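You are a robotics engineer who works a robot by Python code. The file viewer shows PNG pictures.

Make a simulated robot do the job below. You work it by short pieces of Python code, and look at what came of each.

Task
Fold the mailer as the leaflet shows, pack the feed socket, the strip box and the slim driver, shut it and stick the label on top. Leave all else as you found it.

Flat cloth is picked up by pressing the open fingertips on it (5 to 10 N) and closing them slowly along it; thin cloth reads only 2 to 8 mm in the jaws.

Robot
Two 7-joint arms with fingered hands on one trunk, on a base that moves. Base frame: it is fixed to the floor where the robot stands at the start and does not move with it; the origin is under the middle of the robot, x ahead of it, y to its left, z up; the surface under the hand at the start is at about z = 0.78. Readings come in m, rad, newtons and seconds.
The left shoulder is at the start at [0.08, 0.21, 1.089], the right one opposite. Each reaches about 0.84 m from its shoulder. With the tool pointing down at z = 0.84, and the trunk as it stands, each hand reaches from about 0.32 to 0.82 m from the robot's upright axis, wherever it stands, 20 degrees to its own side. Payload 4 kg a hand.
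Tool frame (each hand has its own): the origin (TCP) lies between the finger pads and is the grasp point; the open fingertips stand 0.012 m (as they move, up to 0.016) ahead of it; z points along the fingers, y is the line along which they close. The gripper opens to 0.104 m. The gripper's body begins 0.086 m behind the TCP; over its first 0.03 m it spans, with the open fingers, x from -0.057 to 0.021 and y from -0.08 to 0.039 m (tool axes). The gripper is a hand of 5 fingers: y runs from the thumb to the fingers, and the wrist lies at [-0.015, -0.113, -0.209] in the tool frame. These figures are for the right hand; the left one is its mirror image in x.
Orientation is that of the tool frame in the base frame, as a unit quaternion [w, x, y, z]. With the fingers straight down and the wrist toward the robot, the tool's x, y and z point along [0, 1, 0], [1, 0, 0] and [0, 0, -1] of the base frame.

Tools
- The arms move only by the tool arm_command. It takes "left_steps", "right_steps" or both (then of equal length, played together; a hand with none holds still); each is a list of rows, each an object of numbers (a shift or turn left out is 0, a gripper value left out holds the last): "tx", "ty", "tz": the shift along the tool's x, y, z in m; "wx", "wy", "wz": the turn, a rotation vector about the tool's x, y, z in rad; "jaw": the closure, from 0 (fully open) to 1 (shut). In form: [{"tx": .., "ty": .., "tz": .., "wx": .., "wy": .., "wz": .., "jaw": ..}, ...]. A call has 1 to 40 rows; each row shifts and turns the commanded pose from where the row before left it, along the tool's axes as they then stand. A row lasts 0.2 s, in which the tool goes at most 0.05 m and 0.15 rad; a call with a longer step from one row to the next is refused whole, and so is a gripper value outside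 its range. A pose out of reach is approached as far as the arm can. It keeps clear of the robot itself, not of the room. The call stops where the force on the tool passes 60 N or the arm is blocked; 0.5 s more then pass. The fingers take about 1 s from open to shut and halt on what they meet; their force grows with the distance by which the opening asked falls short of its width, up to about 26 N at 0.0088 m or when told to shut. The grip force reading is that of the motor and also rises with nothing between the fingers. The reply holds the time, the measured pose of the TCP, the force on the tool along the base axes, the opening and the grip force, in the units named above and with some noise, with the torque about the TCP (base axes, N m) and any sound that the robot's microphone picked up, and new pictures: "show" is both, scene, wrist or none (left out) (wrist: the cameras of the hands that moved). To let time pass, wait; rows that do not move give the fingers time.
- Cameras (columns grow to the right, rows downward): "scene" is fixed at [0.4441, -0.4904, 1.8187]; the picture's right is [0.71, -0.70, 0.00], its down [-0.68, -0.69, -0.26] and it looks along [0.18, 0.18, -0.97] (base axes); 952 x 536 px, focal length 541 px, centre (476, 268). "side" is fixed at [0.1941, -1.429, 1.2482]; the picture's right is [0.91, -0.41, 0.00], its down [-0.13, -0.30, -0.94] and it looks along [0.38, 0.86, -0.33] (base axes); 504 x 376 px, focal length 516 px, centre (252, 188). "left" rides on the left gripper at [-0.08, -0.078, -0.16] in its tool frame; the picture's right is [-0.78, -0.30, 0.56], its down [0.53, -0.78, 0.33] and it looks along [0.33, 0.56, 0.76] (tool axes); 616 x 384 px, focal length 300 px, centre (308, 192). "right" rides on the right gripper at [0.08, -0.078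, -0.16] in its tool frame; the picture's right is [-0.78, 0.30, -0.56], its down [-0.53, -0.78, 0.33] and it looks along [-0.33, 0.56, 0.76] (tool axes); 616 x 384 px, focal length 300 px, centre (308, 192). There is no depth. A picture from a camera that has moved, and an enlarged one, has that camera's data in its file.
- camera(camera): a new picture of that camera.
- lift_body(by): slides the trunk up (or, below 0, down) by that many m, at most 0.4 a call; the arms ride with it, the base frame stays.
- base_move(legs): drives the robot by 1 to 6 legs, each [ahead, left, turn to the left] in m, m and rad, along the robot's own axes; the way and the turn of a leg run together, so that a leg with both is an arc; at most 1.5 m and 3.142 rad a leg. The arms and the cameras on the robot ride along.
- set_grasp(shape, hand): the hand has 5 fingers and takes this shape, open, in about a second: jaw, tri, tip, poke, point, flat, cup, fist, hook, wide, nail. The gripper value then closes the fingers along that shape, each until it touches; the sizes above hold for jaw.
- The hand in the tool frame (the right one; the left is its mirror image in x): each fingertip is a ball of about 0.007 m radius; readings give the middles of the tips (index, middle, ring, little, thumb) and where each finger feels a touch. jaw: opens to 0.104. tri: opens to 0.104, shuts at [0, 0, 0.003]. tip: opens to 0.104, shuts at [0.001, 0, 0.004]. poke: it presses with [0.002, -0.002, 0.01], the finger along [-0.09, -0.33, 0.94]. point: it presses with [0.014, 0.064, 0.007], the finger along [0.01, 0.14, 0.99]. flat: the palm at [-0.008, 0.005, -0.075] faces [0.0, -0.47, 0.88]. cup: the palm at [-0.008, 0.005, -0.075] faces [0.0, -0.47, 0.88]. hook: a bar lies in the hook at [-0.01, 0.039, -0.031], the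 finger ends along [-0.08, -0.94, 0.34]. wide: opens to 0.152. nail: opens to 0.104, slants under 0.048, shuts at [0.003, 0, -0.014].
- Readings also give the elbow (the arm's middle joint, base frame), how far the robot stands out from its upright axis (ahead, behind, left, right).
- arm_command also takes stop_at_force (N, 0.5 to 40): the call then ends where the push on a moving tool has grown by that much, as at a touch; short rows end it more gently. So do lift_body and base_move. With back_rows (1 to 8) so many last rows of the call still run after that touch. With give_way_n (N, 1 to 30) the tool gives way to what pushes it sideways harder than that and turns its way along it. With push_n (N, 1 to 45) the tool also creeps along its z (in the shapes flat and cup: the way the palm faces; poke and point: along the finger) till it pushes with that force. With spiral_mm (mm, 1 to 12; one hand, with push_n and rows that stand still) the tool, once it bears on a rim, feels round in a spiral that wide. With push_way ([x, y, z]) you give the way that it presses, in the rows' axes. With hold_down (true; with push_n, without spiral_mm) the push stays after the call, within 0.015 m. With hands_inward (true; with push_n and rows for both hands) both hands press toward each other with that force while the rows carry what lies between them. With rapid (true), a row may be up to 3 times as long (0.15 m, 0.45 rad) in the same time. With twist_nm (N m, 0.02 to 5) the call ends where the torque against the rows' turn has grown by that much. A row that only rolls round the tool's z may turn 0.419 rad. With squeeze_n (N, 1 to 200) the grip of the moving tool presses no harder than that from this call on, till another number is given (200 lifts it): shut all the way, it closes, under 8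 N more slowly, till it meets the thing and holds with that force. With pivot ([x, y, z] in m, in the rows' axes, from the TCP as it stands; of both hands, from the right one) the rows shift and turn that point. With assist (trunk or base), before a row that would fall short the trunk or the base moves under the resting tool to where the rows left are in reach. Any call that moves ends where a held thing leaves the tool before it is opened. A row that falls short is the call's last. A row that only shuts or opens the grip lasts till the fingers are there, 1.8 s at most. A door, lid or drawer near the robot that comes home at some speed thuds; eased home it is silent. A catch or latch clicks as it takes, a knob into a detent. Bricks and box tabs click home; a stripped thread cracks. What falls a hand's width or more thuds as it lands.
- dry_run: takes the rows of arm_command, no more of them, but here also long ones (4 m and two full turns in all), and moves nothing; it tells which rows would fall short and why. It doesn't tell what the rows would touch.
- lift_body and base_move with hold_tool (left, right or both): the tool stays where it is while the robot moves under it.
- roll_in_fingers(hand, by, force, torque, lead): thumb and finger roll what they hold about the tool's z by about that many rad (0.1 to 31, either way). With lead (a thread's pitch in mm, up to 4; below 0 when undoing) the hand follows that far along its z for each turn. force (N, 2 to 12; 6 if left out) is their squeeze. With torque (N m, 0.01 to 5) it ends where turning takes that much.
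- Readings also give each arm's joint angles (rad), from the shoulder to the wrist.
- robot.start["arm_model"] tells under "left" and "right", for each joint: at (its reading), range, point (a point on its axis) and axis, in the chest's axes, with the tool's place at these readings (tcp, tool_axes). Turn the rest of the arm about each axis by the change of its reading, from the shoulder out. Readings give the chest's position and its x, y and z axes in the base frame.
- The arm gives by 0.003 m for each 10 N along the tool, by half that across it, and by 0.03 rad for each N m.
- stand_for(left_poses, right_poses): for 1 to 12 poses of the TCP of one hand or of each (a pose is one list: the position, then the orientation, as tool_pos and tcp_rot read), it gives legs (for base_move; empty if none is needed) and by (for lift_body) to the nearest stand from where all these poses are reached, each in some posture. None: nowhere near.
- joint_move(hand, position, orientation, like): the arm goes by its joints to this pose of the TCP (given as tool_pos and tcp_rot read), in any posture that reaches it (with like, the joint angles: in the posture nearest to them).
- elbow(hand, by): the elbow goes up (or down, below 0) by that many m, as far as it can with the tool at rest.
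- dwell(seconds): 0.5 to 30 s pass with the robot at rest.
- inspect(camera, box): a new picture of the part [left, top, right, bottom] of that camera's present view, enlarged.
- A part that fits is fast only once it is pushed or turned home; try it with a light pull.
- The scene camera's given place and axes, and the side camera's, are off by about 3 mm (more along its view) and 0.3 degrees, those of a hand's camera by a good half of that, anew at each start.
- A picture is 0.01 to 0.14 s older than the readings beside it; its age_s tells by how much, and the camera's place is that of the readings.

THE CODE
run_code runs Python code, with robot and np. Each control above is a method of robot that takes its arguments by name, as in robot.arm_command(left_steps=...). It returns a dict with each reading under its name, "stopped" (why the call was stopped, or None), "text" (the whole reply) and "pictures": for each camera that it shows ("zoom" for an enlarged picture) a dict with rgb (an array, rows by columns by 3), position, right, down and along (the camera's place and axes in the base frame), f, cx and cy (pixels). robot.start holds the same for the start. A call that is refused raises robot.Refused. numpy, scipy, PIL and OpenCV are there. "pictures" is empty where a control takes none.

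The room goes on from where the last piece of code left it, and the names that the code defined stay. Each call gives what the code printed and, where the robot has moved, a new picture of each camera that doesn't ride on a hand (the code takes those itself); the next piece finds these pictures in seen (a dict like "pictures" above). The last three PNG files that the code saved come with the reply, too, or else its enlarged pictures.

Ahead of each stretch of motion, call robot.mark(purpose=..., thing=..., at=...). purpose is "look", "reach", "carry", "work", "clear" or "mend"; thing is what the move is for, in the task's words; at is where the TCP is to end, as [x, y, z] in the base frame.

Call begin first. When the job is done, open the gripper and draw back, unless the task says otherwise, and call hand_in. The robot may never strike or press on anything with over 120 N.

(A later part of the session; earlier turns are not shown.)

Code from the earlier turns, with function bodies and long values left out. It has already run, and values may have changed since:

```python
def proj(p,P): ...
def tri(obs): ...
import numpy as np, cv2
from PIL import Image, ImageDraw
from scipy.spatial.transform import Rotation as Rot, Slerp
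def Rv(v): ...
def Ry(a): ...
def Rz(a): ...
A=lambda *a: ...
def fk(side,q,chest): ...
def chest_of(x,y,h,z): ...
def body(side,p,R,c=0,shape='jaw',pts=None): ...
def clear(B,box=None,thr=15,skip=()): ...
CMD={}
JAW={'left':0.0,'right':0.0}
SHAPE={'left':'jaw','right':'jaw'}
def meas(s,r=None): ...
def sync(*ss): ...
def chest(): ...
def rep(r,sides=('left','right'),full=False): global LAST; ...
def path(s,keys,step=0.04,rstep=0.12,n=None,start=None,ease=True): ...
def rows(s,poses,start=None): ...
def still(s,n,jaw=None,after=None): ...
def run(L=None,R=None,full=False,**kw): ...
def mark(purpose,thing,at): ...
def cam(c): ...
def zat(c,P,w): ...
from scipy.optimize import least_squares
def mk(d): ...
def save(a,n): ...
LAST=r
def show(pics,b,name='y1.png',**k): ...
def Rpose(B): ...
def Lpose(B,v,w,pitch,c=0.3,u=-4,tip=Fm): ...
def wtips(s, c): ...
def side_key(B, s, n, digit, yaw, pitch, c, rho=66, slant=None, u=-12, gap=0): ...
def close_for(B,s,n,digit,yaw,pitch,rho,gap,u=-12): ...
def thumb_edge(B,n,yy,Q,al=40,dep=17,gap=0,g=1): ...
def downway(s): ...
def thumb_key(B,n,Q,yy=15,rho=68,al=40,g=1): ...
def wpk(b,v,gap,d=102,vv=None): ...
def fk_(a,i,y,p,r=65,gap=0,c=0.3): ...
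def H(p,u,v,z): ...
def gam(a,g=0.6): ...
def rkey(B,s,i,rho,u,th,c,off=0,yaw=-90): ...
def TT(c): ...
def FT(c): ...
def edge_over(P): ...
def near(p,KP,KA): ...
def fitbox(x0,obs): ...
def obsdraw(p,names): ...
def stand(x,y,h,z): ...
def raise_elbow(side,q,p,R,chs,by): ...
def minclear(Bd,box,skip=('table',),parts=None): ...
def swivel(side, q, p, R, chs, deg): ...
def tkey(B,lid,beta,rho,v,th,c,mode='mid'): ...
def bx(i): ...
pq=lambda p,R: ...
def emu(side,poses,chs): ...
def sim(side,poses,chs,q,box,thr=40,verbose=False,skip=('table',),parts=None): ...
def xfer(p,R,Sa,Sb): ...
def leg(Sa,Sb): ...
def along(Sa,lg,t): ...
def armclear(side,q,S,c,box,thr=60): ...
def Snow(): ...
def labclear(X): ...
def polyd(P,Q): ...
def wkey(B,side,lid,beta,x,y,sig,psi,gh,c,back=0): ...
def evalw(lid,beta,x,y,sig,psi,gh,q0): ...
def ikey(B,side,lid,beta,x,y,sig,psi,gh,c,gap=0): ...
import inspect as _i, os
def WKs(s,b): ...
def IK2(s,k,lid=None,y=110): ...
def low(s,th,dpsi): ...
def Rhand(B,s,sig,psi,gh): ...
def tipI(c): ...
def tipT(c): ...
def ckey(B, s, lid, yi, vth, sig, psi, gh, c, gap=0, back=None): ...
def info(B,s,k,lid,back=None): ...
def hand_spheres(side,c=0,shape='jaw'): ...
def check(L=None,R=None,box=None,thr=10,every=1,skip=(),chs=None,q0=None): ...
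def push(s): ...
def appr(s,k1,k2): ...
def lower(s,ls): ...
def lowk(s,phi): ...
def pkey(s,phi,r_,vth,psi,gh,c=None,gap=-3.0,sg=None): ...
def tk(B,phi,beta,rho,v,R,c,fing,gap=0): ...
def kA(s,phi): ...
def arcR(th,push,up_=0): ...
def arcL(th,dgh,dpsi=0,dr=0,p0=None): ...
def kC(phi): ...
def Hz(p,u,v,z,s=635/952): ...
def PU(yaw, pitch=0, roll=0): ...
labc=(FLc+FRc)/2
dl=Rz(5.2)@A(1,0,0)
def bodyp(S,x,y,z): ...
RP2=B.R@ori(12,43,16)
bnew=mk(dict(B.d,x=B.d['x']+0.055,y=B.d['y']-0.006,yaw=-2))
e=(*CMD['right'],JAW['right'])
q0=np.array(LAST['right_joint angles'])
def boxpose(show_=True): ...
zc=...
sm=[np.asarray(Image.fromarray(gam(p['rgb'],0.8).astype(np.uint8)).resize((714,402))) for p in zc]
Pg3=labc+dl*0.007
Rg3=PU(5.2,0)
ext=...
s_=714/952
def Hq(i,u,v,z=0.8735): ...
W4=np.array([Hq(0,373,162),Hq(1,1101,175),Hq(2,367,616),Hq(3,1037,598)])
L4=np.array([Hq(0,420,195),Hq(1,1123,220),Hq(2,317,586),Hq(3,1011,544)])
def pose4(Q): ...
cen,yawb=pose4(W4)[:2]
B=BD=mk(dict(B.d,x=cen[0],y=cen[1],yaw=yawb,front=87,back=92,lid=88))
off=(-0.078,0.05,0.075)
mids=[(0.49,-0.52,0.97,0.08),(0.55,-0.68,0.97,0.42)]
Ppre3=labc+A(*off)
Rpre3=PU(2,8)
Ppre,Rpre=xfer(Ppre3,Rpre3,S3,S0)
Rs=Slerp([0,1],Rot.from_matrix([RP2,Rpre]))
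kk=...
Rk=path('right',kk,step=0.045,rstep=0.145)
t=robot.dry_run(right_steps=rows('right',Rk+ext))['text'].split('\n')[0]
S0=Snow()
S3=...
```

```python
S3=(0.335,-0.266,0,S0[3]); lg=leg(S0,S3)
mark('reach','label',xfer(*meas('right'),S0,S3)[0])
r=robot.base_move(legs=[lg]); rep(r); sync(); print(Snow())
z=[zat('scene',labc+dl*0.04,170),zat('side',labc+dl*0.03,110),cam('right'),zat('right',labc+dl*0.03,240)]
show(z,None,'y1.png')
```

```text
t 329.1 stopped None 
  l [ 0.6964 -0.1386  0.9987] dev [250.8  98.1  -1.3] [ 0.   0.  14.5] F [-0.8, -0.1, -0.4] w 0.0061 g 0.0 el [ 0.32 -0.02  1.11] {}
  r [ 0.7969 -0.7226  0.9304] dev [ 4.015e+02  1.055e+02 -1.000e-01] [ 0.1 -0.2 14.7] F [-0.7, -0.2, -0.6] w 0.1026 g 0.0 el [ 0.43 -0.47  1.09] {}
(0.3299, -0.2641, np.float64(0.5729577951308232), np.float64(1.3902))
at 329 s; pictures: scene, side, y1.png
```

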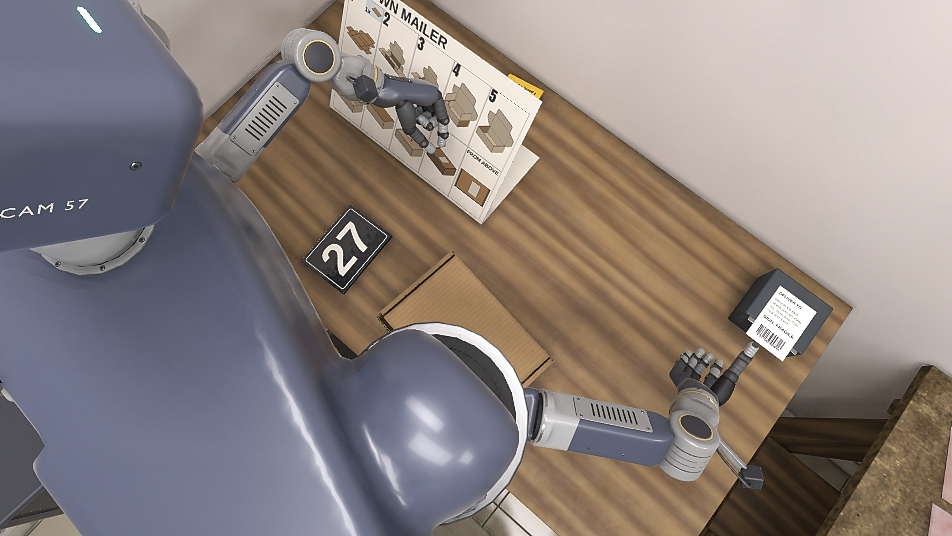

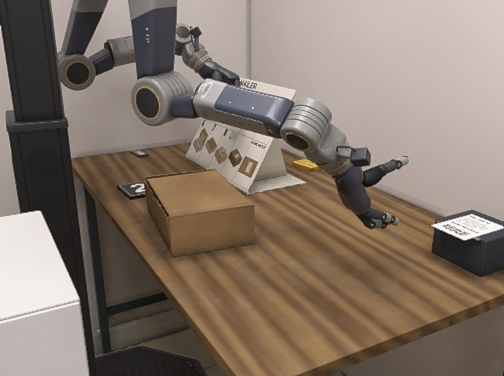

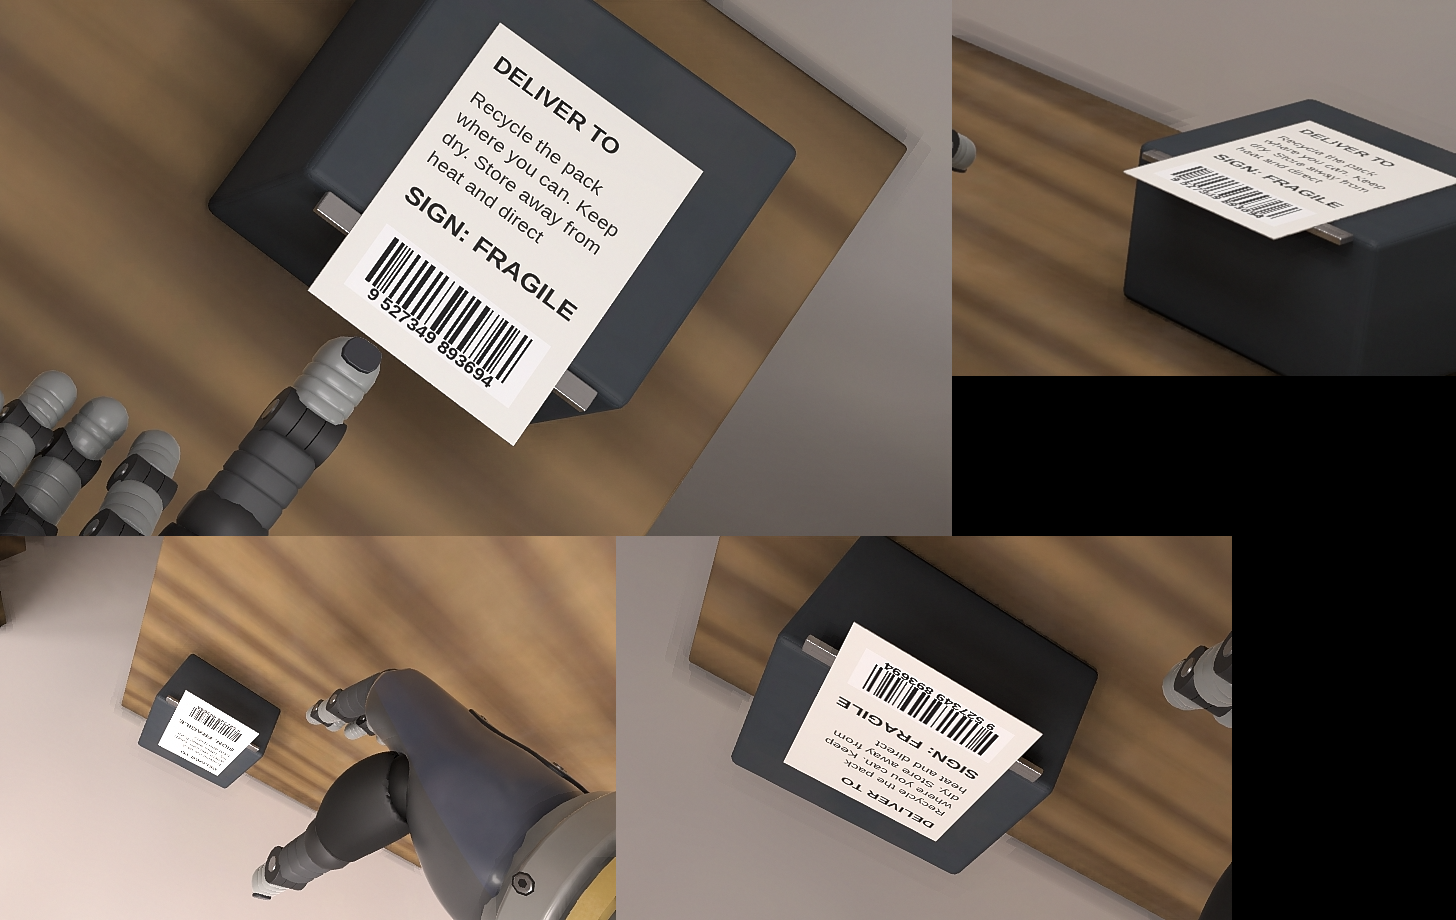

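```python
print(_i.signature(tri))
def tri3(obs):
    Am=np.zeros((3,3)); b=np.zeros(3); rays=[]
    for p,u,v in obs:
        d=p['along']+p['right']*(u-p['cx'])/p['f']+p['down']*(v-p['cy'])/p['f']; d=d/np.linalg.norm(d); M=np.eye(3)-np.outer(d,d); Am+=M; b+=M@p['position']; rays.append((p['position'],M))
    P=np.linalg.solve(Am,b); return P,[round(float(np.linalg.norm(M@(P-o))*1000),1) for o,M in rays]
for p in z:
    for k in('along','right','down','position'): p[k]=np.array(p[k])
obs={'FL':[(z[0],308,290),(z[1],1124-952,172),(z[3],1042-616,734-536)],'FR':[(z[0],514,446),(z[1],1277-952,239),(z[3],854-616,622-536)],
     'BL':[(z[0],500,22),(z[1],1309-952,120),(z[3],936-616,841-536)],'BR':[(z[0],703,171),(z[3],784-616,762-536)],
     'barL':[(z[0],314,209),(z[1],1141-952,158),(z[3],1042-616,772-536)],'barR':[(z[0],584,409),(z[1],1342-952,240),(z[3],808-616,638-536)]}
LP={}
for k,o in obs.items():
    P,res=tri3(o); P2,res2=tri3([o[0],o[-1]]); LP[k]=P; print(k,P.round(4),res,'| scene+right',P2.round(4),res2)
print('w',np.linalg.norm(LP['FL']-LP['FR']),'l',np.linalg.norm(LP['FL']-LP['BL']),np.linalg.norm(LP['FR']-LP['BR']),'yaw',pose4(np.array([LP[k] for k in('FL','BL','BR','FR')])))
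p,R=meas('right'); tips=np.array(LAST['right_fingertips'])@R.T+p; print(tips.round(4)); print(proj(z[0],tips).round(0)); print(proj(z[2],tips).round(0))
```

```text
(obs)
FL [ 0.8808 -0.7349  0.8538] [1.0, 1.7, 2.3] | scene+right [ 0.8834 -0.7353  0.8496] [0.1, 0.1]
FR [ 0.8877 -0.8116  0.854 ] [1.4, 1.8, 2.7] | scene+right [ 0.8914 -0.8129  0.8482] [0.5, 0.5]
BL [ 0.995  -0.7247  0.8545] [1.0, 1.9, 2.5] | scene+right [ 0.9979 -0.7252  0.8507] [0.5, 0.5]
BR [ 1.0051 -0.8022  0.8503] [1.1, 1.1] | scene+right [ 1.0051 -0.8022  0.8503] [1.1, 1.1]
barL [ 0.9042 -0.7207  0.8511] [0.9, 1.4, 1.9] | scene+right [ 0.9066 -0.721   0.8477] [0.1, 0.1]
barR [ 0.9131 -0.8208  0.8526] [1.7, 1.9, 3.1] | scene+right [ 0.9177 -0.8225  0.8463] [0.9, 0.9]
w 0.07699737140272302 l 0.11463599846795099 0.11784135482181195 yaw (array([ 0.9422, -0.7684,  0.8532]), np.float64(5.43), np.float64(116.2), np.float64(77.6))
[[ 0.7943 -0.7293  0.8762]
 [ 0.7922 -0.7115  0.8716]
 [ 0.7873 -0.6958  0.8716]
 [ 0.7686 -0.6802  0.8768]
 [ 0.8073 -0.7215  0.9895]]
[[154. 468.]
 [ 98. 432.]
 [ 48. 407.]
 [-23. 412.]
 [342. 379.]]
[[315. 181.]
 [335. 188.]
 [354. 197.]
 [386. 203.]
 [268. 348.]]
at 329 s; pictures: none, as the robot has not moved
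```

```python
labc=A(0.8848,-0.7735,0.854); dl=Rz(5.3)@A(1,0,0); dv=Rz(5.3)@A(0,1,0)
Rg=PU(5.3,1.5); Pg=labc+dl*0.007-dv*0.004
Rm=path('right',[(Pg-dl*0.06+A(0,0.008,0.02),PU(4.5,3),0.5),(Pg-dl*0.032,Rg,0.66)],step=0.025)
check(None,Rm+[(Pg,Rg,0.66)],B,30)
t=robot.dry_run(right_steps=rows('right',Rm+[(Pg+dl*0.003,Rg,0.66)]))['text'].split('\n')[0]; print(t)
if t.startswith('every'):
    mark('reach','label',Pg)
    r=run(None,Rm,full=True); print(LAST['chest position'])
    z2=[zat('scene',labc,170),zat('side',labc,84),cam('right'),zat('right',labc+dl*0.02,240)]
    show(z2,None,'y1.png')
```

```text
n 7 hands (319, 'upper', 'upper', 5) margin (np.float64(0.3), 'r', 4, 6) q {'l': [-0.51, -0.26, 0.64, 1.93, 0.83, -1.25, -0.12], 'r': [0.7, 0.65, 0.74, 0.33, 0.66, -0.82, 1.24]}
{'r fing-table': '23@5[5-6]', 'r thumb-disp': '21@6[6-6]', 'r fing-disp': '8@6[6-6]'}
every row is in reach
t 330.7 stopped None ["right joints allow a turn about the tool's z of: [0.349, -0.698]"]
  l [ 0.6962 -0.1391  0.9988] dev [-0.2 -0.5  0.1] [0. 0. 0.] F [0.5, 0.4, 0.3] w 0.0061 g 0.0 el [ 0.32 -0.02  1.11] {}
    q [-0.504, -0.272, 0.641, 1.941, 0.836, -1.246, -0.119] tips [[-0.0014, 0.011, 0.0043], [0.0085, -0.0039, -0.0454], [0.0252, -0.0073, -0.0548], [0.0356, -0.0083, -0.062], [0.0, -0.01, 0.0039]] T [-0.02, -0.05, 0.04]
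  r [ 0.8619 -0.7813  0.8532] dev [ 1.6 -1.5 -0.8] [ 0.1  0.1 -0.2] F [0.9, -0.3, -0.5] w 0.0402 g 0.8 el [ 0.54 -0.55  1.13] {}
    q [0.672, 0.548, 0.747, 0.511, 0.682, -0.925, 1.278] tips [[0.0058, 0.0271, 0.0041], [-0.0109, 0.0247, 0.0043], [-0.0269, 0.0257, -0.0005], [-0.0421, 0.0268, -0.0112], [-0.001, -0.0282, 0.0024]] T [-0.01, -0.02, -0.01]
[0.3349, -0.2647, 1.3905]
at 331 s; pictures: scene, side, y1.png
```

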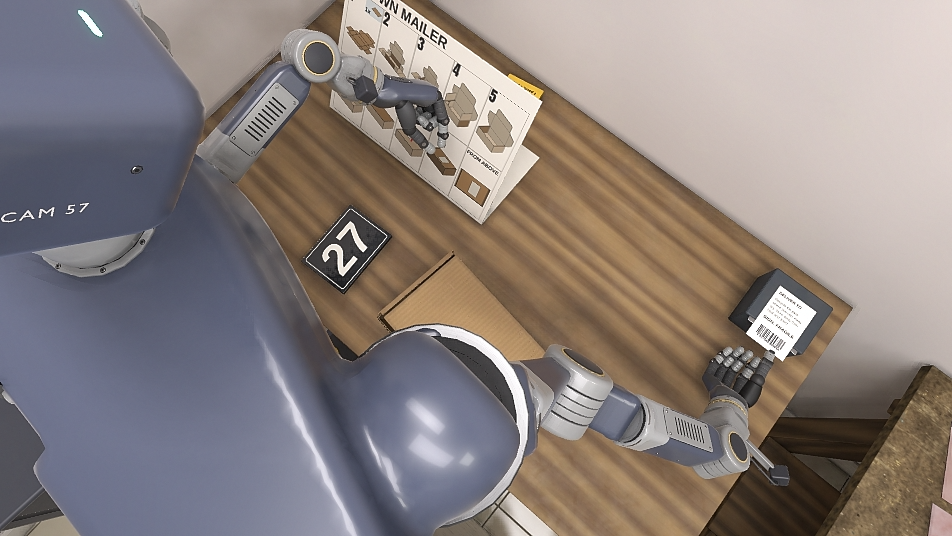

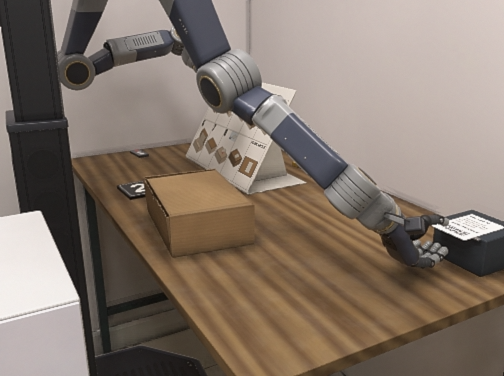

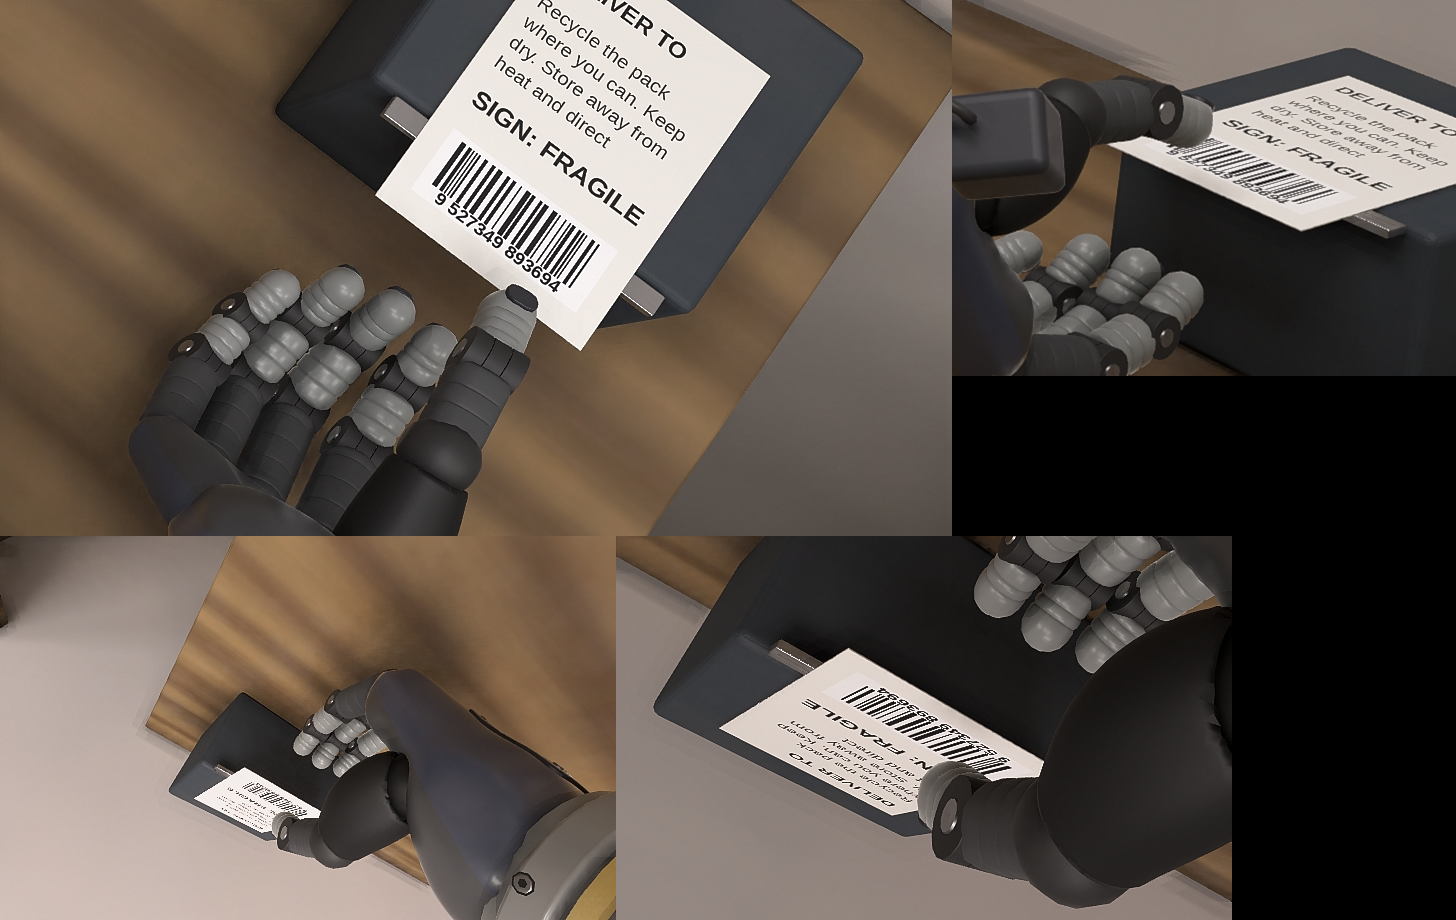

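```python
for p in z2:
    for k in('along','right','down','position'): p[k]=np.array(p[k])
o2={'FR':(849-616,648-536),'BR':(719-616,728-536),'BL':(893-616,815-536),'barR':(777-616,641-536)}
for k,uv in o2.items():
    a=tri3([obs[k][-1],(z2[3],*uv)]); b=tri3([obs[k][0],(z2[3],*uv)]); c=tri3(obs[k]+[(z2[3],*uv)])
    print(k,'right+right',a[0].round(4),a[1],'| scene+right2',b[0].round(4),b[1],'| all',c[0].round(4),c[1])
p,R=meas('right'); tips=np.array(LAST['right_fingertips'])@R.T+p; print(tips.round(4))
for i in(0,1,3): print(i,proj(z2[i],tips).round(0).tolist())
# the same three views on the fingertips, for the cameras' offsets
for nm,o in{'idx':[(z2[0],436,349),(z2[1],1177-952,295),(z2[3],999-616,592-536)],'mid':[(z2[0],391,313),(z2[1],1135-952,272),(z2[3],1047-616,627-536)]}.items():
    print(nm,tri3(o)[0].round(4),tri3([o[0],o[2]])[0].round(4))
```

```text
FR right+right [ 0.8803 -0.8131  0.8568] [0.2, 0.2] | scene+right2 [ 0.8886 -0.8104  0.8531] [0.5, 0.5] | all [ 0.8876 -0.8113  0.8539] [1.2, 1.9, 2.7, 1.1]
BR right+right [ 0.9939 -0.8033  0.8565] [0.2, 0.2] | scene+right2 [ 1.003  -0.8005  0.8535] [0.4, 0.4] | all [ 1.0031 -0.8015  0.8528] [1.1, 1.9, 1.1]
BL right+right [ 0.9872 -0.7282  0.8564] [0.2, 0.2] | scene+right2 [ 0.9956 -0.7238  0.8539] [0.2, 0.2] | all [ 0.9949 -0.7245  0.8544] [0.9, 2.0, 2.6, 0.7]
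barR right+right [ 0.9078 -0.8226  0.8534] [0.2, 0.2] | scene+right2 [ 0.9155 -0.8204  0.85  ] [0.0, 0.0] | all [ 0.9133 -0.8209  0.852 ] [1.7, 2.5, 2.7, 1.0]
[[ 0.8658 -0.7867  0.826 ]
 [ 0.8645 -0.7701  0.8284]
 [ 0.8583 -0.7546  0.8276]
 [ 0.8463 -0.7404  0.8268]
 [ 0.865  -0.7801  0.8813]]
0 [[432.0, 356.0], [392.0, 321.0], [341.0, 300.0], [283.0, 296.0], [503.0, 326.0]]
1 [[225.0, 301.0], [184.0, 273.0], [133.0, 259.0], [72.0, 251.0], [229.0, 127.0]]
3 [[382.0, 55.0], [426.0, 93.0], [480.0, 114.0], [546.0, 129.0], [336.0, 259.0]]
idx [ 0.8673 -0.7857  0.8265] [ 0.8679 -0.7859  0.8254]
mid [ 0.8661 -0.7682  0.827 ] [ 0.8663 -0.7682  0.8263]
at 331 s; pictures: none, as the robot has not moved
```

```python
labc=A(0.8835,-0.7735,0.8547)
dev=meas('right')[0]-CMD['right'][0]
Pg=labc+dl*0.008-dv*0.004-dev*0.7
Rn=path('right',[(Pg,Rg,0.8)],step=0.009)
mark('reach','label',Pg)
r=run(None,Rn)
if not r['stopped']:
    r=run(None,still('right',1,0.9)+still('right',2,1.0),squeeze_n=12,full=True)
z2=[zat('scene',labc,170),zat('side',labc,84),cam('right'),zat('right',labc+dl*0.02,240)]
show(z2,None,'y1.png')
```

```text
t 332.0 stopped None ["right joints allow a turn about the tool's z of: [0.175, -0.524]"]
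  l [ 0.6962 -0.139   0.9988] dev [-0.2 -0.4  0.1] [0. 0. 0.] F [0.2, -0.2, -0.1] w 0.0061 g 0.1 el [ 0.32 -0.02  1.11] {}
  r [ 0.8917 -0.7755  0.8548] dev [ 1.   0.2 -0.5] [ 0.2  0.3 -0.3] F [0.9, -0.5, -0.5] w 0.0201 g 0.1 el [ 0.55 -0.56  1.14] {}
t 333.7 stopped None ["right joints allow a turn about the tool's z of: [0.175, -0.524]"]
  l [ 0.6961 -0.139   0.9989] dev [-0.3 -0.4  0.2] [0. 0. 0.] F [0.3, -0.5, -0.1] w 0.0061 g 0.2 el [ 0.32 -0.02  1.11] {'left_mean force': [0.0, 0.16, -0.01]}
    q [-0.504, -0.272, 0.641, 1.941, 0.834, -1.246, -0.119] tips [[-0.0014, 0.011, 0.0043], [0.0085, -0.0039, -0.0454], [0.0252, -0.0073, -0.0548], [0.0356, -0.0083, -0.062], [0.0, -0.01, 0.0039]] T [0.02, 0.02, -0.03]
  r [ 0.8918 -0.7758  0.855 ] dev [ 1.1 -0.1 -0.3] [ 0.1  0.3 -0.2] F [-1.4, 0.7, 0.1] w 0.0001 g 12.1 el [ 0.55 -0.56  1.13] {'right_mean force': [-0.07, 0.06, 0.14], 'right_touch': [[0.0056, -0.0013, 0.0035], [-0.0111, -0.0023, 0.0019], [-0.0264, -0.0018, 0.0003], [-0.0419, -0.0025, -0.0105], [0.0001, -0.0022, 0.0026]]}
    q [0.667, 0.618, 0.738, 0.4, 0.67, -0.843, 1.278] tips [[0.0063, 0.0042, 0.0044], [-0.0109, 0.0038, 0.0024], [-0.0271, 0.0024, 0.0003], [-0.0438, 0.0032, -0.0118], [0.0001, -0.0071, 0.0023]] T [-0.03, -0.01, 0.01]
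at 334 s; pictures: scene, side, y1.png
```

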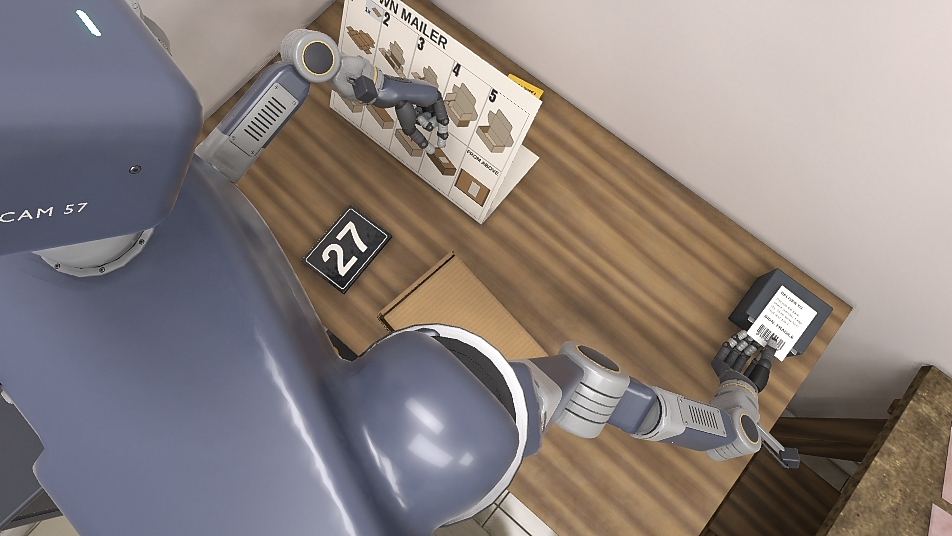

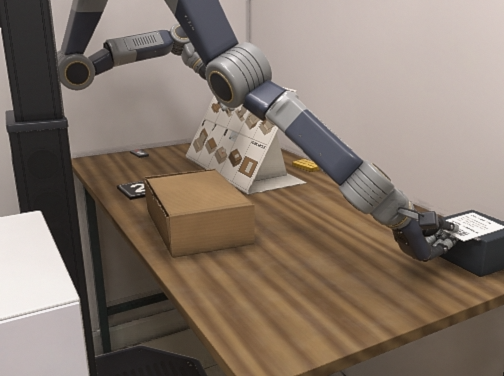

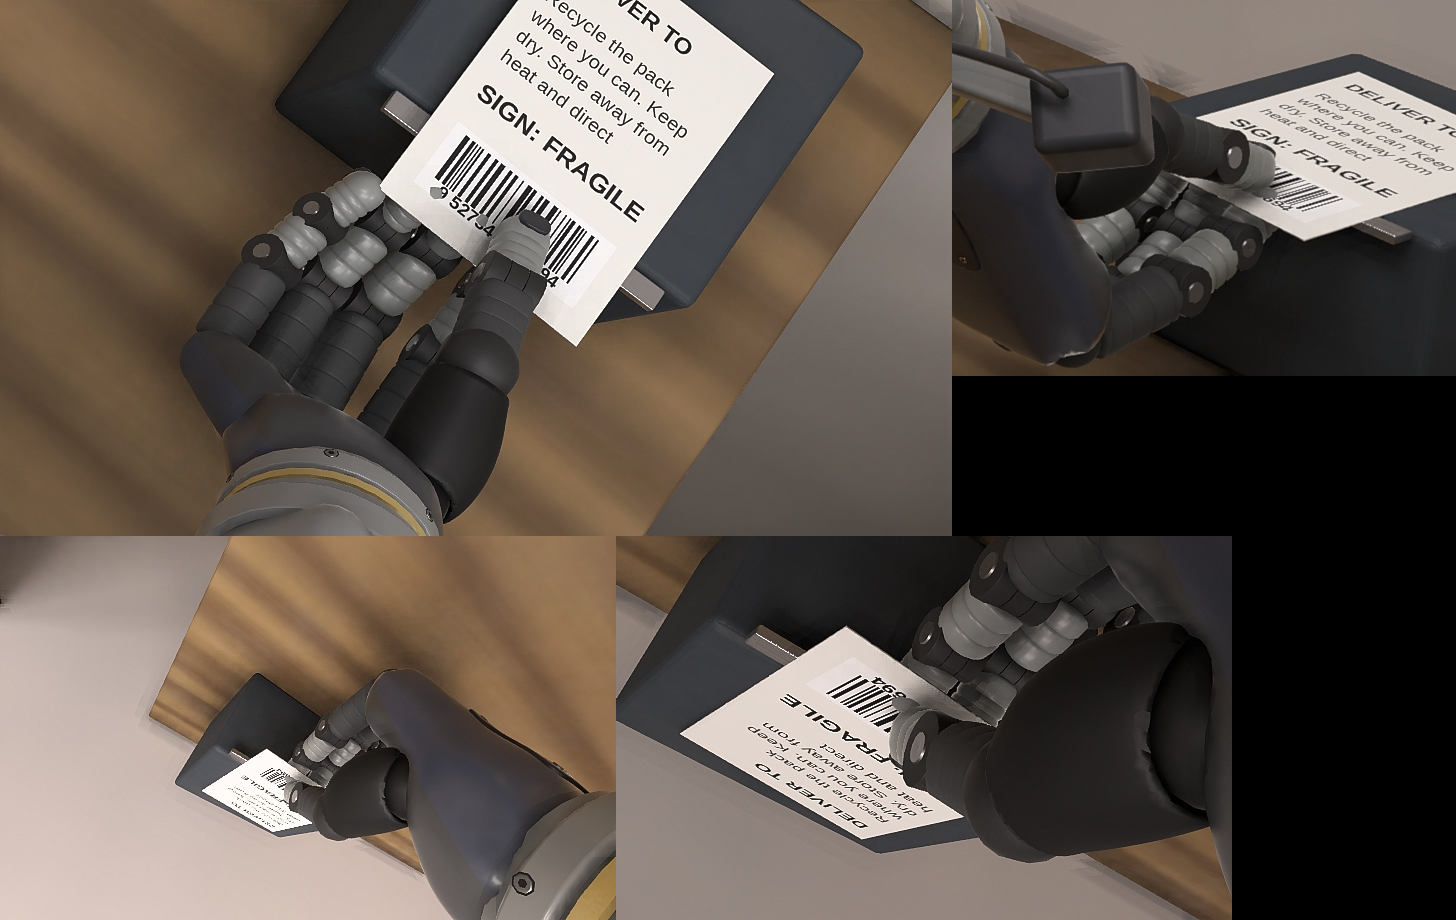

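```python
p,R=CMD['right']
Ro=path('right',[(p-dl*0.008+A(0,0,0.009),R,1.0),(p-dl*0.020+A(0,0.002,0.024),R,1.0)],step=0.008)
mark('carry','label',Ro[-1][0])
r=run(None,Ro,stop_at_force=8,full=True)
z2=[zat('scene',labc+dl*0.03,170),zat('side',labc+dl*0.03,110),cam('right'),zat('right',labc+dl*0.02+A(0,0,0.02),240)]
show(z2,None,'y1.png')
S3=Snow(); qR=np.array(LAST['right_joint angles']); qL=np.array(LAST['left_joint angles'])
for S4 in[(0.03,-0.24,0,1.39),(0.06,-0.255,0,1.39),(0.04,-0.25,-5,1.39),(0.02,-0.22,0,1.39)]:
    Pa=B.W(-55,-24,190); Ra=PU(B.d['yaw'],15); Pb=B.W(-45,-24,125); Rb_=PU(B.d['yaw'],24)
    a3=xfer(Pa,Ra,S4,S3); print(S4,a3[0].round(3))
    P1=path('right',[(A(0.82,-0.68,0.95),PU(3,6),1.0),(*a3,1.0)],step=0.045)
    q=sim('right',P1,chest(),qR,None)
    q=sim('right',path('right',[(Pb,Rb_,1.0)],start=(Pa,Ra,1.0)),chest_of(*S4),q,B,thr=15)
    kL=(B.W(45,-20,104),Rhand(B,'left',60,0,0),0.97)
    q=sim('left',path('left',[kL],start=(*xfer(*CMD['left'],S3,S4),0.95)),chest_of(*S4),qL,None)
    print('    ',robot.dry_run(right_steps=rows('right',P1+[(*xfer(Pb,Rb_,S4,S3),1.0)]))['text'].split('\n')[0][:200])
```

```text
t 335.3 stopped None ["right joints allow a turn about the tool's z of: [0.524, -0.698]"]
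  l [ 0.696  -0.1389  0.9988] dev [-0.4 -0.3  0.1] [0. 0. 0.] F [0.7, -0.1, 0.0] w 0.0061 g 0.1 el [ 0.32 -0.02  1.11] {}
    q [-0.504, -0.272, 0.641, 1.941, 0.834, -1.246, -0.119] tips [[-0.0014, 0.011, 0.0043], [0.0085, -0.0039, -0.0454], [0.0252, -0.0073, -0.0548], [0.0356, -0.0083, -0.062], [0.0, -0.01, 0.0039]] T [0.0, 0.02, -0.02]
  r [ 0.8713 -0.7752  0.8788] dev [ 0.5  0.3 -0.5] [ 0.1  0.3 -0.2] F [0.6, 0.3, 0.0] w 0.0001 g 11.9 el [ 0.54 -0.53  1.12] {'right_touch': [[0.0057, -0.0003, 0.0039], [-0.0098, -0.0011, 0.0022], [-0.0273, -0.0048, 0.0001], None, [0.0, -0.0017, 0.0018]]}
    q [0.578, 0.513, 0.738, 0.67, 0.668, -0.963, 1.415] tips [[0.0063, 0.0042, 0.0044], [-0.0109, 0.0038, 0.0024], [-0.0275, 0.0027, 0.0005], [-0.0428, 0.0014, -0.0123], [0.0017, -0.007, 0.0026]] T [0.01, 0.02, 0.02]
(0.03, -0.24, 0, 1.39) [ 0.765 -0.429  0.973]
  n 10 err 0.0002 margin 0.09 (7, 7) q [ 1.12 -0.67 -0.83  1.89 -0.24 -0.79  2.74] el [ 0.31 -0.3   1.16] []
  n 2 err 0.0002 margin 0.31 (0, 7) q [ 1.4  -0.66 -0.95  1.68 -0.32 -0.84  2.68] el [ 0.06 -0.26  1.16] [('fing-lid', (10, 1)), ('fing-front', (11, 1)), ('fing-tuck', (11, 1))]
  n 11 err 0.0001 margin 0.67 (0, 4) q [-0.79  0.55  0.32  0.76 -0.05 -0.49  0.61] el [ 0.21 -0.13  1.12] []
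     every row is in reach
(0.06, -0.255, 0, 1.39) [ 0.735 -0.414  0.973]
  n 11 err 0.0002 margin 0.14 (7, 7) q [ 1.01 -0.78 -0.74  1.94 -0.26 -0.71  2.75] el [ 0.28 -0.3   1.19] []
  n 2 err 0.0002 margin 0.3 (0, 7) q [ 1.27 -0.73 -0.84  1.73 -0.32 -0.78  2.68] el [ 0.07 -0.27  1.18] [('fing-lid', (10, 1)), ('fing-front', (11, 1)), ('fing-tuck', (11, 1))]
  n 10 err 0.0 margin 0.67 (0, 4) q [-0.81  0.41  0.27  0.94 -0.05 -0.54  0.68] el [ 0.21 -0.12  1.11] []
     every row is in reach
(0.04, -0.25, -5, 1.39) [ 0.767 -0.381  0.973]
  n 12 err 0.0002 margin 0.11 (8, 7) q [ 1.12 -0.73 -0.9   1.86 -0.3  -0.76  2.73] el [ 0.31 -0.29  1.17] []
  n 2 err 0.0002 margin 0.31 (0, 7) q [ 1.38 -0.71 -1.    1.64 -0.38 -0.8   2.67] el [ 0.07 -0.26  1.17] [('fing-lid', (10, 1)), ('fing-front', (11, 1)), ('fing-tuck', (11, 1))]
  n 9 err 0.0 margin 0.68 (0, 4) q [-0.76  0.42  0.34  0.94 -0.04 -0.54  0.63] el [ 0.2  -0.13  1.11] []
     every row is in reach
(0.02, -0.22, 0, 1.39) [ 0.776 -0.449  0.973]
  n 10 err 0.0002 margin 0.07 (7, 7) q [ 1.12 -0.58 -0.82  1.88 -0.18 -0.85  2.75] el [ 0.32 -0.32  1.15] []
  n 2 err 0.0001 margin 0.29 (0, 7) q [ 1.42 -0.57 -0.99  1.66 -0.26 -0.89  2.69] el [ 0.06 -0.26  1.14] [('fing-lid', (10, 1)), ('fing-front', (11, 1)), ('fing-tuck', (11, 1))]
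  n 11 err 0.0001 margin 0.59 (10, 4) q [-0.79  0.64  0.33  0.63 -0.12 -0.44  0.65] el [ 0.21 -0.13  1.14] []
     every row is in reach
at 335 s; pictures: scene, side, y1.png
```

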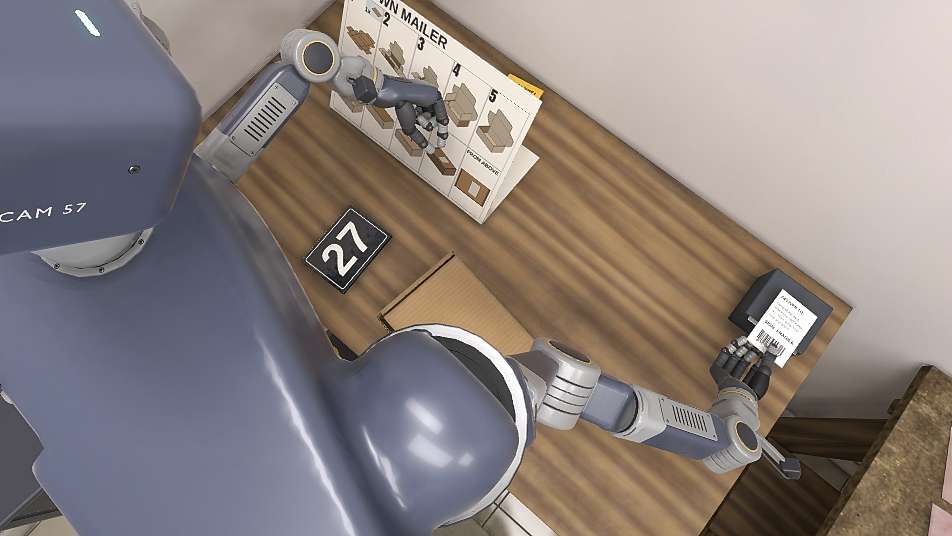

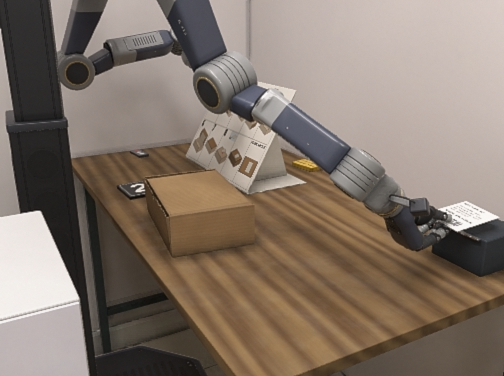

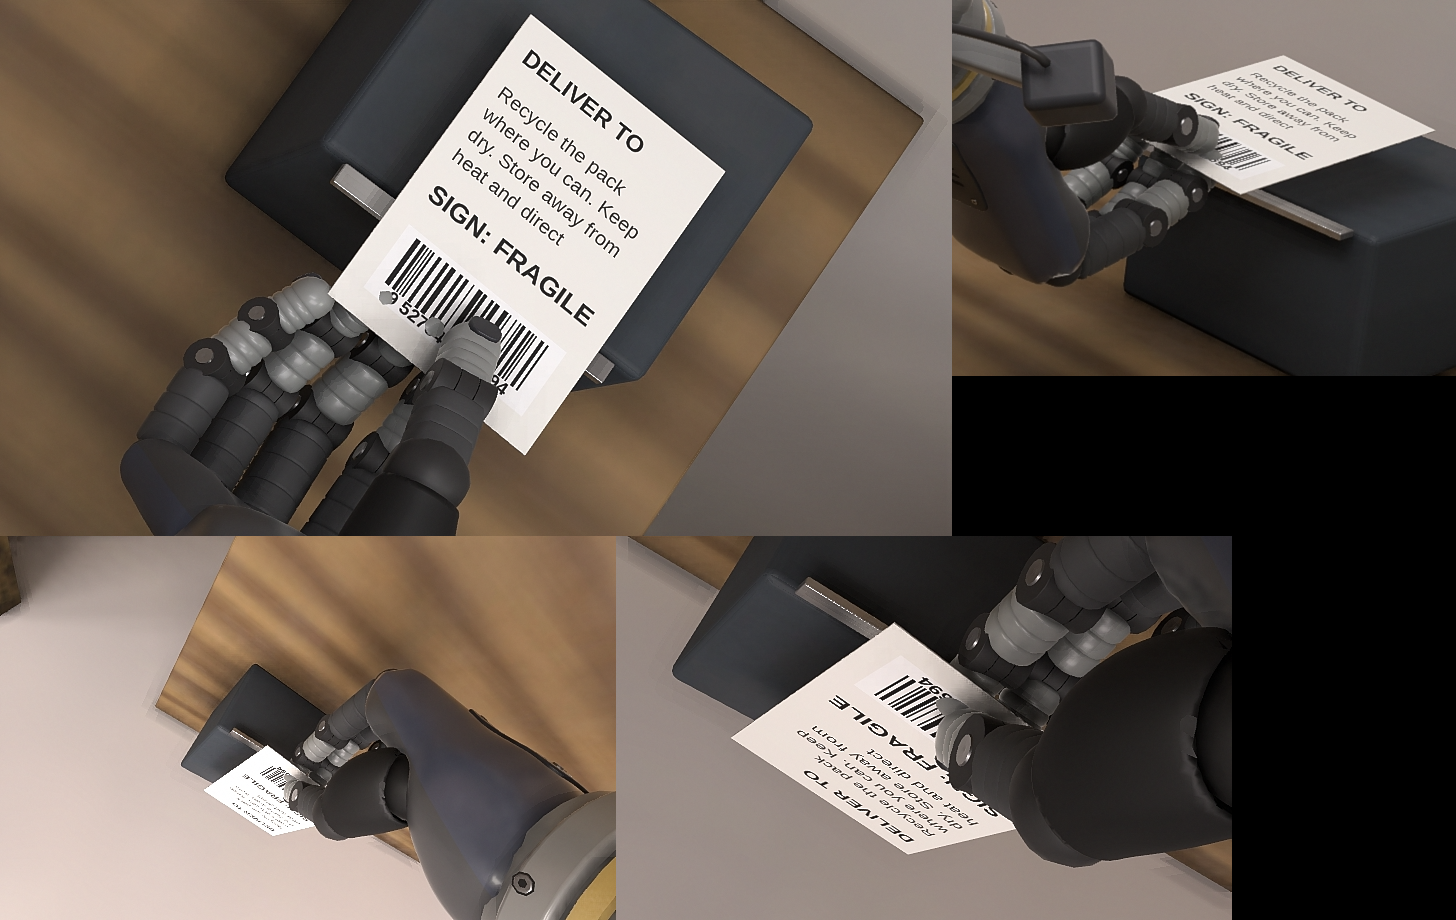

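```python
LW,LL=0.0772,0.1155
LC={'FL':A(-LL/2,LW/2,0),'FR':A(-LL/2,-LW/2,0),'BL':A(LL/2,LW/2,0),'BR':A(LL/2,-LW/2,0)}
def labfit(ob,c0,R0_):
    def res(x):
        R=Rv(x[3:])@R0_; out=[]
        for p,k,u,v,w in ob:
            P=c0+x[:3]+R@LC[k]; out+=list(w*(proj(p,P)-A(u,v))/p['f']*((P-np.array(p['position']))@np.array(p['along']))*1000)
        return np.array(out)
    r=least_squares(res,np.zeros(6),x_scale=[.001]*3+[.01]*3); R=Rv(r.x[3:])@R0_
    print('res',np.linalg.norm(r.fun.reshape(-1,2),axis=1).round(1)); return c0+r.x[:3],R
def ypr(R): return Rot.from_matrix(R).as_euler('ZYX',degrees=True).round(1)
ob=[(z2[0],'FL',329,294,1),(z2[0],'FR',525,455,1),(z2[0],'BL',530,14,1),(z2[0],'BR',725,172,1),
    (z2[1],'FR',1241-952,194,.7),(z2[1],'BR',1435-952,130,.7),(z2[1],'BL',1283-952,55,.7),
    (z2[3],'FR',894-616,623-536,1.5),(z2[3],'BR',731-616,738-536,1.5),(z2[3],'BL',908-616,854-536,1.5)]
lc_,lR=labfit(ob,A(0.92,-0.766,0.88),Rz(5))
p,R=meas('right'); LT=(R.T@(lc_-p),R.T@lR); print(lc_.round(4),ypr(lR),'in tool',(LT[0]*1000).round(1),'rel to PU0',ypr(PU(0)@LT[1]))
print({k:(R.T@(lc_+lR@v-p)*1000).round(1).tolist() for k,v in LC.items()})
```

```text
res [1.4 1.  0.6 0.1 1.1 1.4 0.9 1.6 0.1 0.9]
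[ 0.9215 -0.766   0.8802] [ 5.2 -1.5  6.3] in tool [-4.7 -3.  50.7] rel to PU0 [ 0.1 -3.3  6.2]
{'FL': [-43.0, -3.9, -7.2], 'FR': [33.7, 4.5, -6.6], 'BL': [-43.2, -10.4, 108.1], 'BR': [33.6, -2.1, 108.7]}
at 335 s; pictures: none, as the robot has not moved
```

```python
S4=(0.05,-0.252,0.0,S3[3])
def handfor(cen,Rl):
    R=Rl@LT[1].T; return cen-R@LT[0],R
def labpose(tilt,gap,du=0,dv_=0,Bx=None,top=90.7):
    Bx=Bx or B; Rl=Bx.R@Ry(tilt); far=Bx.W(LL*500+du,-20+dv_,top+gap); return far-Rl@A(LL/2,0,0),Rl
Pa,Ra=handfor(*labpose(14,55,-8)); a3=xfer(Pa,Ra,S4,S3); print(B.L(Pa).round(0),a3[0].round(3))
P1=path('right',[(A(0.83,-0.70,0.935),Slerp([0,1],Rot.from_matrix([CMD['right'][1],a3[1]]))(0.25).as_matrix(),1.0),(*a3,1.0)],step=0.04)
check(None,P1,B,50)
t=robot.dry_run(right_steps=rows('right',P1))['text'].split('\n')[0]; print(t)
lg=leg(S3,S4); print(lg)
if t.startswith('every'):
    mark('carry','label',a3[0])
    r=run(None,P1,full=True)
    worst={}; Sn=Snow()
    for t_ in np.linspace(0,1,11):
        St=along(Sn,lg,t_)
        for s in('left','right'):
            p,R=xfer(*meas(s),Sn,St); pts=fk(s,LAST[s+'_joint angles'],chest_of(*St))[2]
            for k,v in clear(body(s,p,R,JAW[s],SHAPE[s],pts),B,60).items():
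                if v<worst.get(s[0]+' '+k,(999,))[0]: worst[s[0]+' '+k]=(v,round(t_,1))
    print(worst)
    if not r['stopped'] and all(v[0]>20 for v in worst.values()):
        mark('carry','label',Pa)
        r=robot.base_move(legs=[leg(Sn,S4)]); rep(r); sync(); print(Snow())
    z3=[zat('scene',B.W(0,-10,100),260),zat('side',B.W(0,-20,120),130),cam('left'),cam('right')]
    show(z3,None,'y1.png')
```

```text
[-56. -25. 172.] [ 0.745 -0.418  0.955]
n 12 hands (154, 'upper', 'upper', 11) margin (np.float64(0.14), 'r', 7, 8) q {'l': [-0.51, -0.26, 0.64, 1.93, 0.83, -1.25, -0.12], 'r': [1.11, -0.77, -0.8, 1.86, -0.41, -0.68, 2.74]}
{'r fing-disp': '49@0[0-0]'}
every row is in reach
[-0.2797371683294472, 0.013498899166498612, -0.01]
t 339.9 stopped None ["right joints allow a turn about the tool's z of: [2.094, -0.524]"]
  l [ 0.6968 -0.1381  0.9978] dev [ 0.4  0.5 -0.9] [-0.2 -0.2 -0. ] F [0.2, -0.5, 0.6] w 0.0061 g 0.1 el [ 0.32 -0.02  1.1 ] {}
    q [-0.504, -0.271, 0.641, 1.936, 0.834, -1.244, -0.12] tips [[-0.0014, 0.011, 0.0043], [0.0085, -0.0039, -0.0454], [0.0252, -0.0073, -0.0548], [0.0356, -0.0083, -0.062], [0.0, -0.01, 0.0039]] T [0.03, 0.02, 0.02]
  r [ 0.7447 -0.4169  0.957 ] dev [0.  1.  2.1] [-0.1  0.2 -0.1] F [0.2, -0.1, 0.0] w 0.0001 g 11.8 el [ 0.33 -0.24  1.22] {'right_touch': [[0.0055, 0.0001, 0.0037], [-0.01, -0.0019, 0.002], [-0.0267, -0.0036, -0.0004], None, [-0.0009, -0.0012, 0.0017]]}
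    q [1.286, -0.916, -0.78, 1.866, -0.328, -0.618, 2.449] tips [[0.0063, 0.0042, 0.0044], [-0.0109, 0.002, 0.0018], [-0.0272, 0.0022, -0.0001], [-0.0428, 0.0014, -0.0123], [0.0017, -0.007, 0.0026]] T [0.0, 0.01, 0.04]
{'r fing-back': (54, np.float64(0.3)), 'r fing-lid': (52, np.float64(0.4)), 'r fing-front': (55, np.float64(1.0)), 'r fing-tuck': (54, np.float64(0.9))}
t 342.4 stopped None 
  l [ 0.4179 -0.1295  0.9994] dev [-278.5    9.1    0.7] [-0.1 -0.3 -0.6] F [0.3, -0.1, 0.4] w 0.0061 g 0.0 el [ 0.04 -0.01  1.11] {}
  r [ 0.463  -0.4087  0.9567] dev [-281.7    9.2    1.8] [-0.   0.2 -0.7] F [0.0, 0.4, 0.3] w 0.0001 g 11.6 el [ 0.05 -0.23  1.22] {'right_touch': [[0.0063, -0.0003, 0.0041], [-0.0096, -0.0023, 0.0013], [-0.0255, -0.0044, 0.0008], None, [0.0001, -0.0006, 0.0023]]}
(0.05, -0.2517, np.float64(-0.17188733853924698), np.float64(1.3907))
at 342 s; pictures: scene, side, y1.png
```

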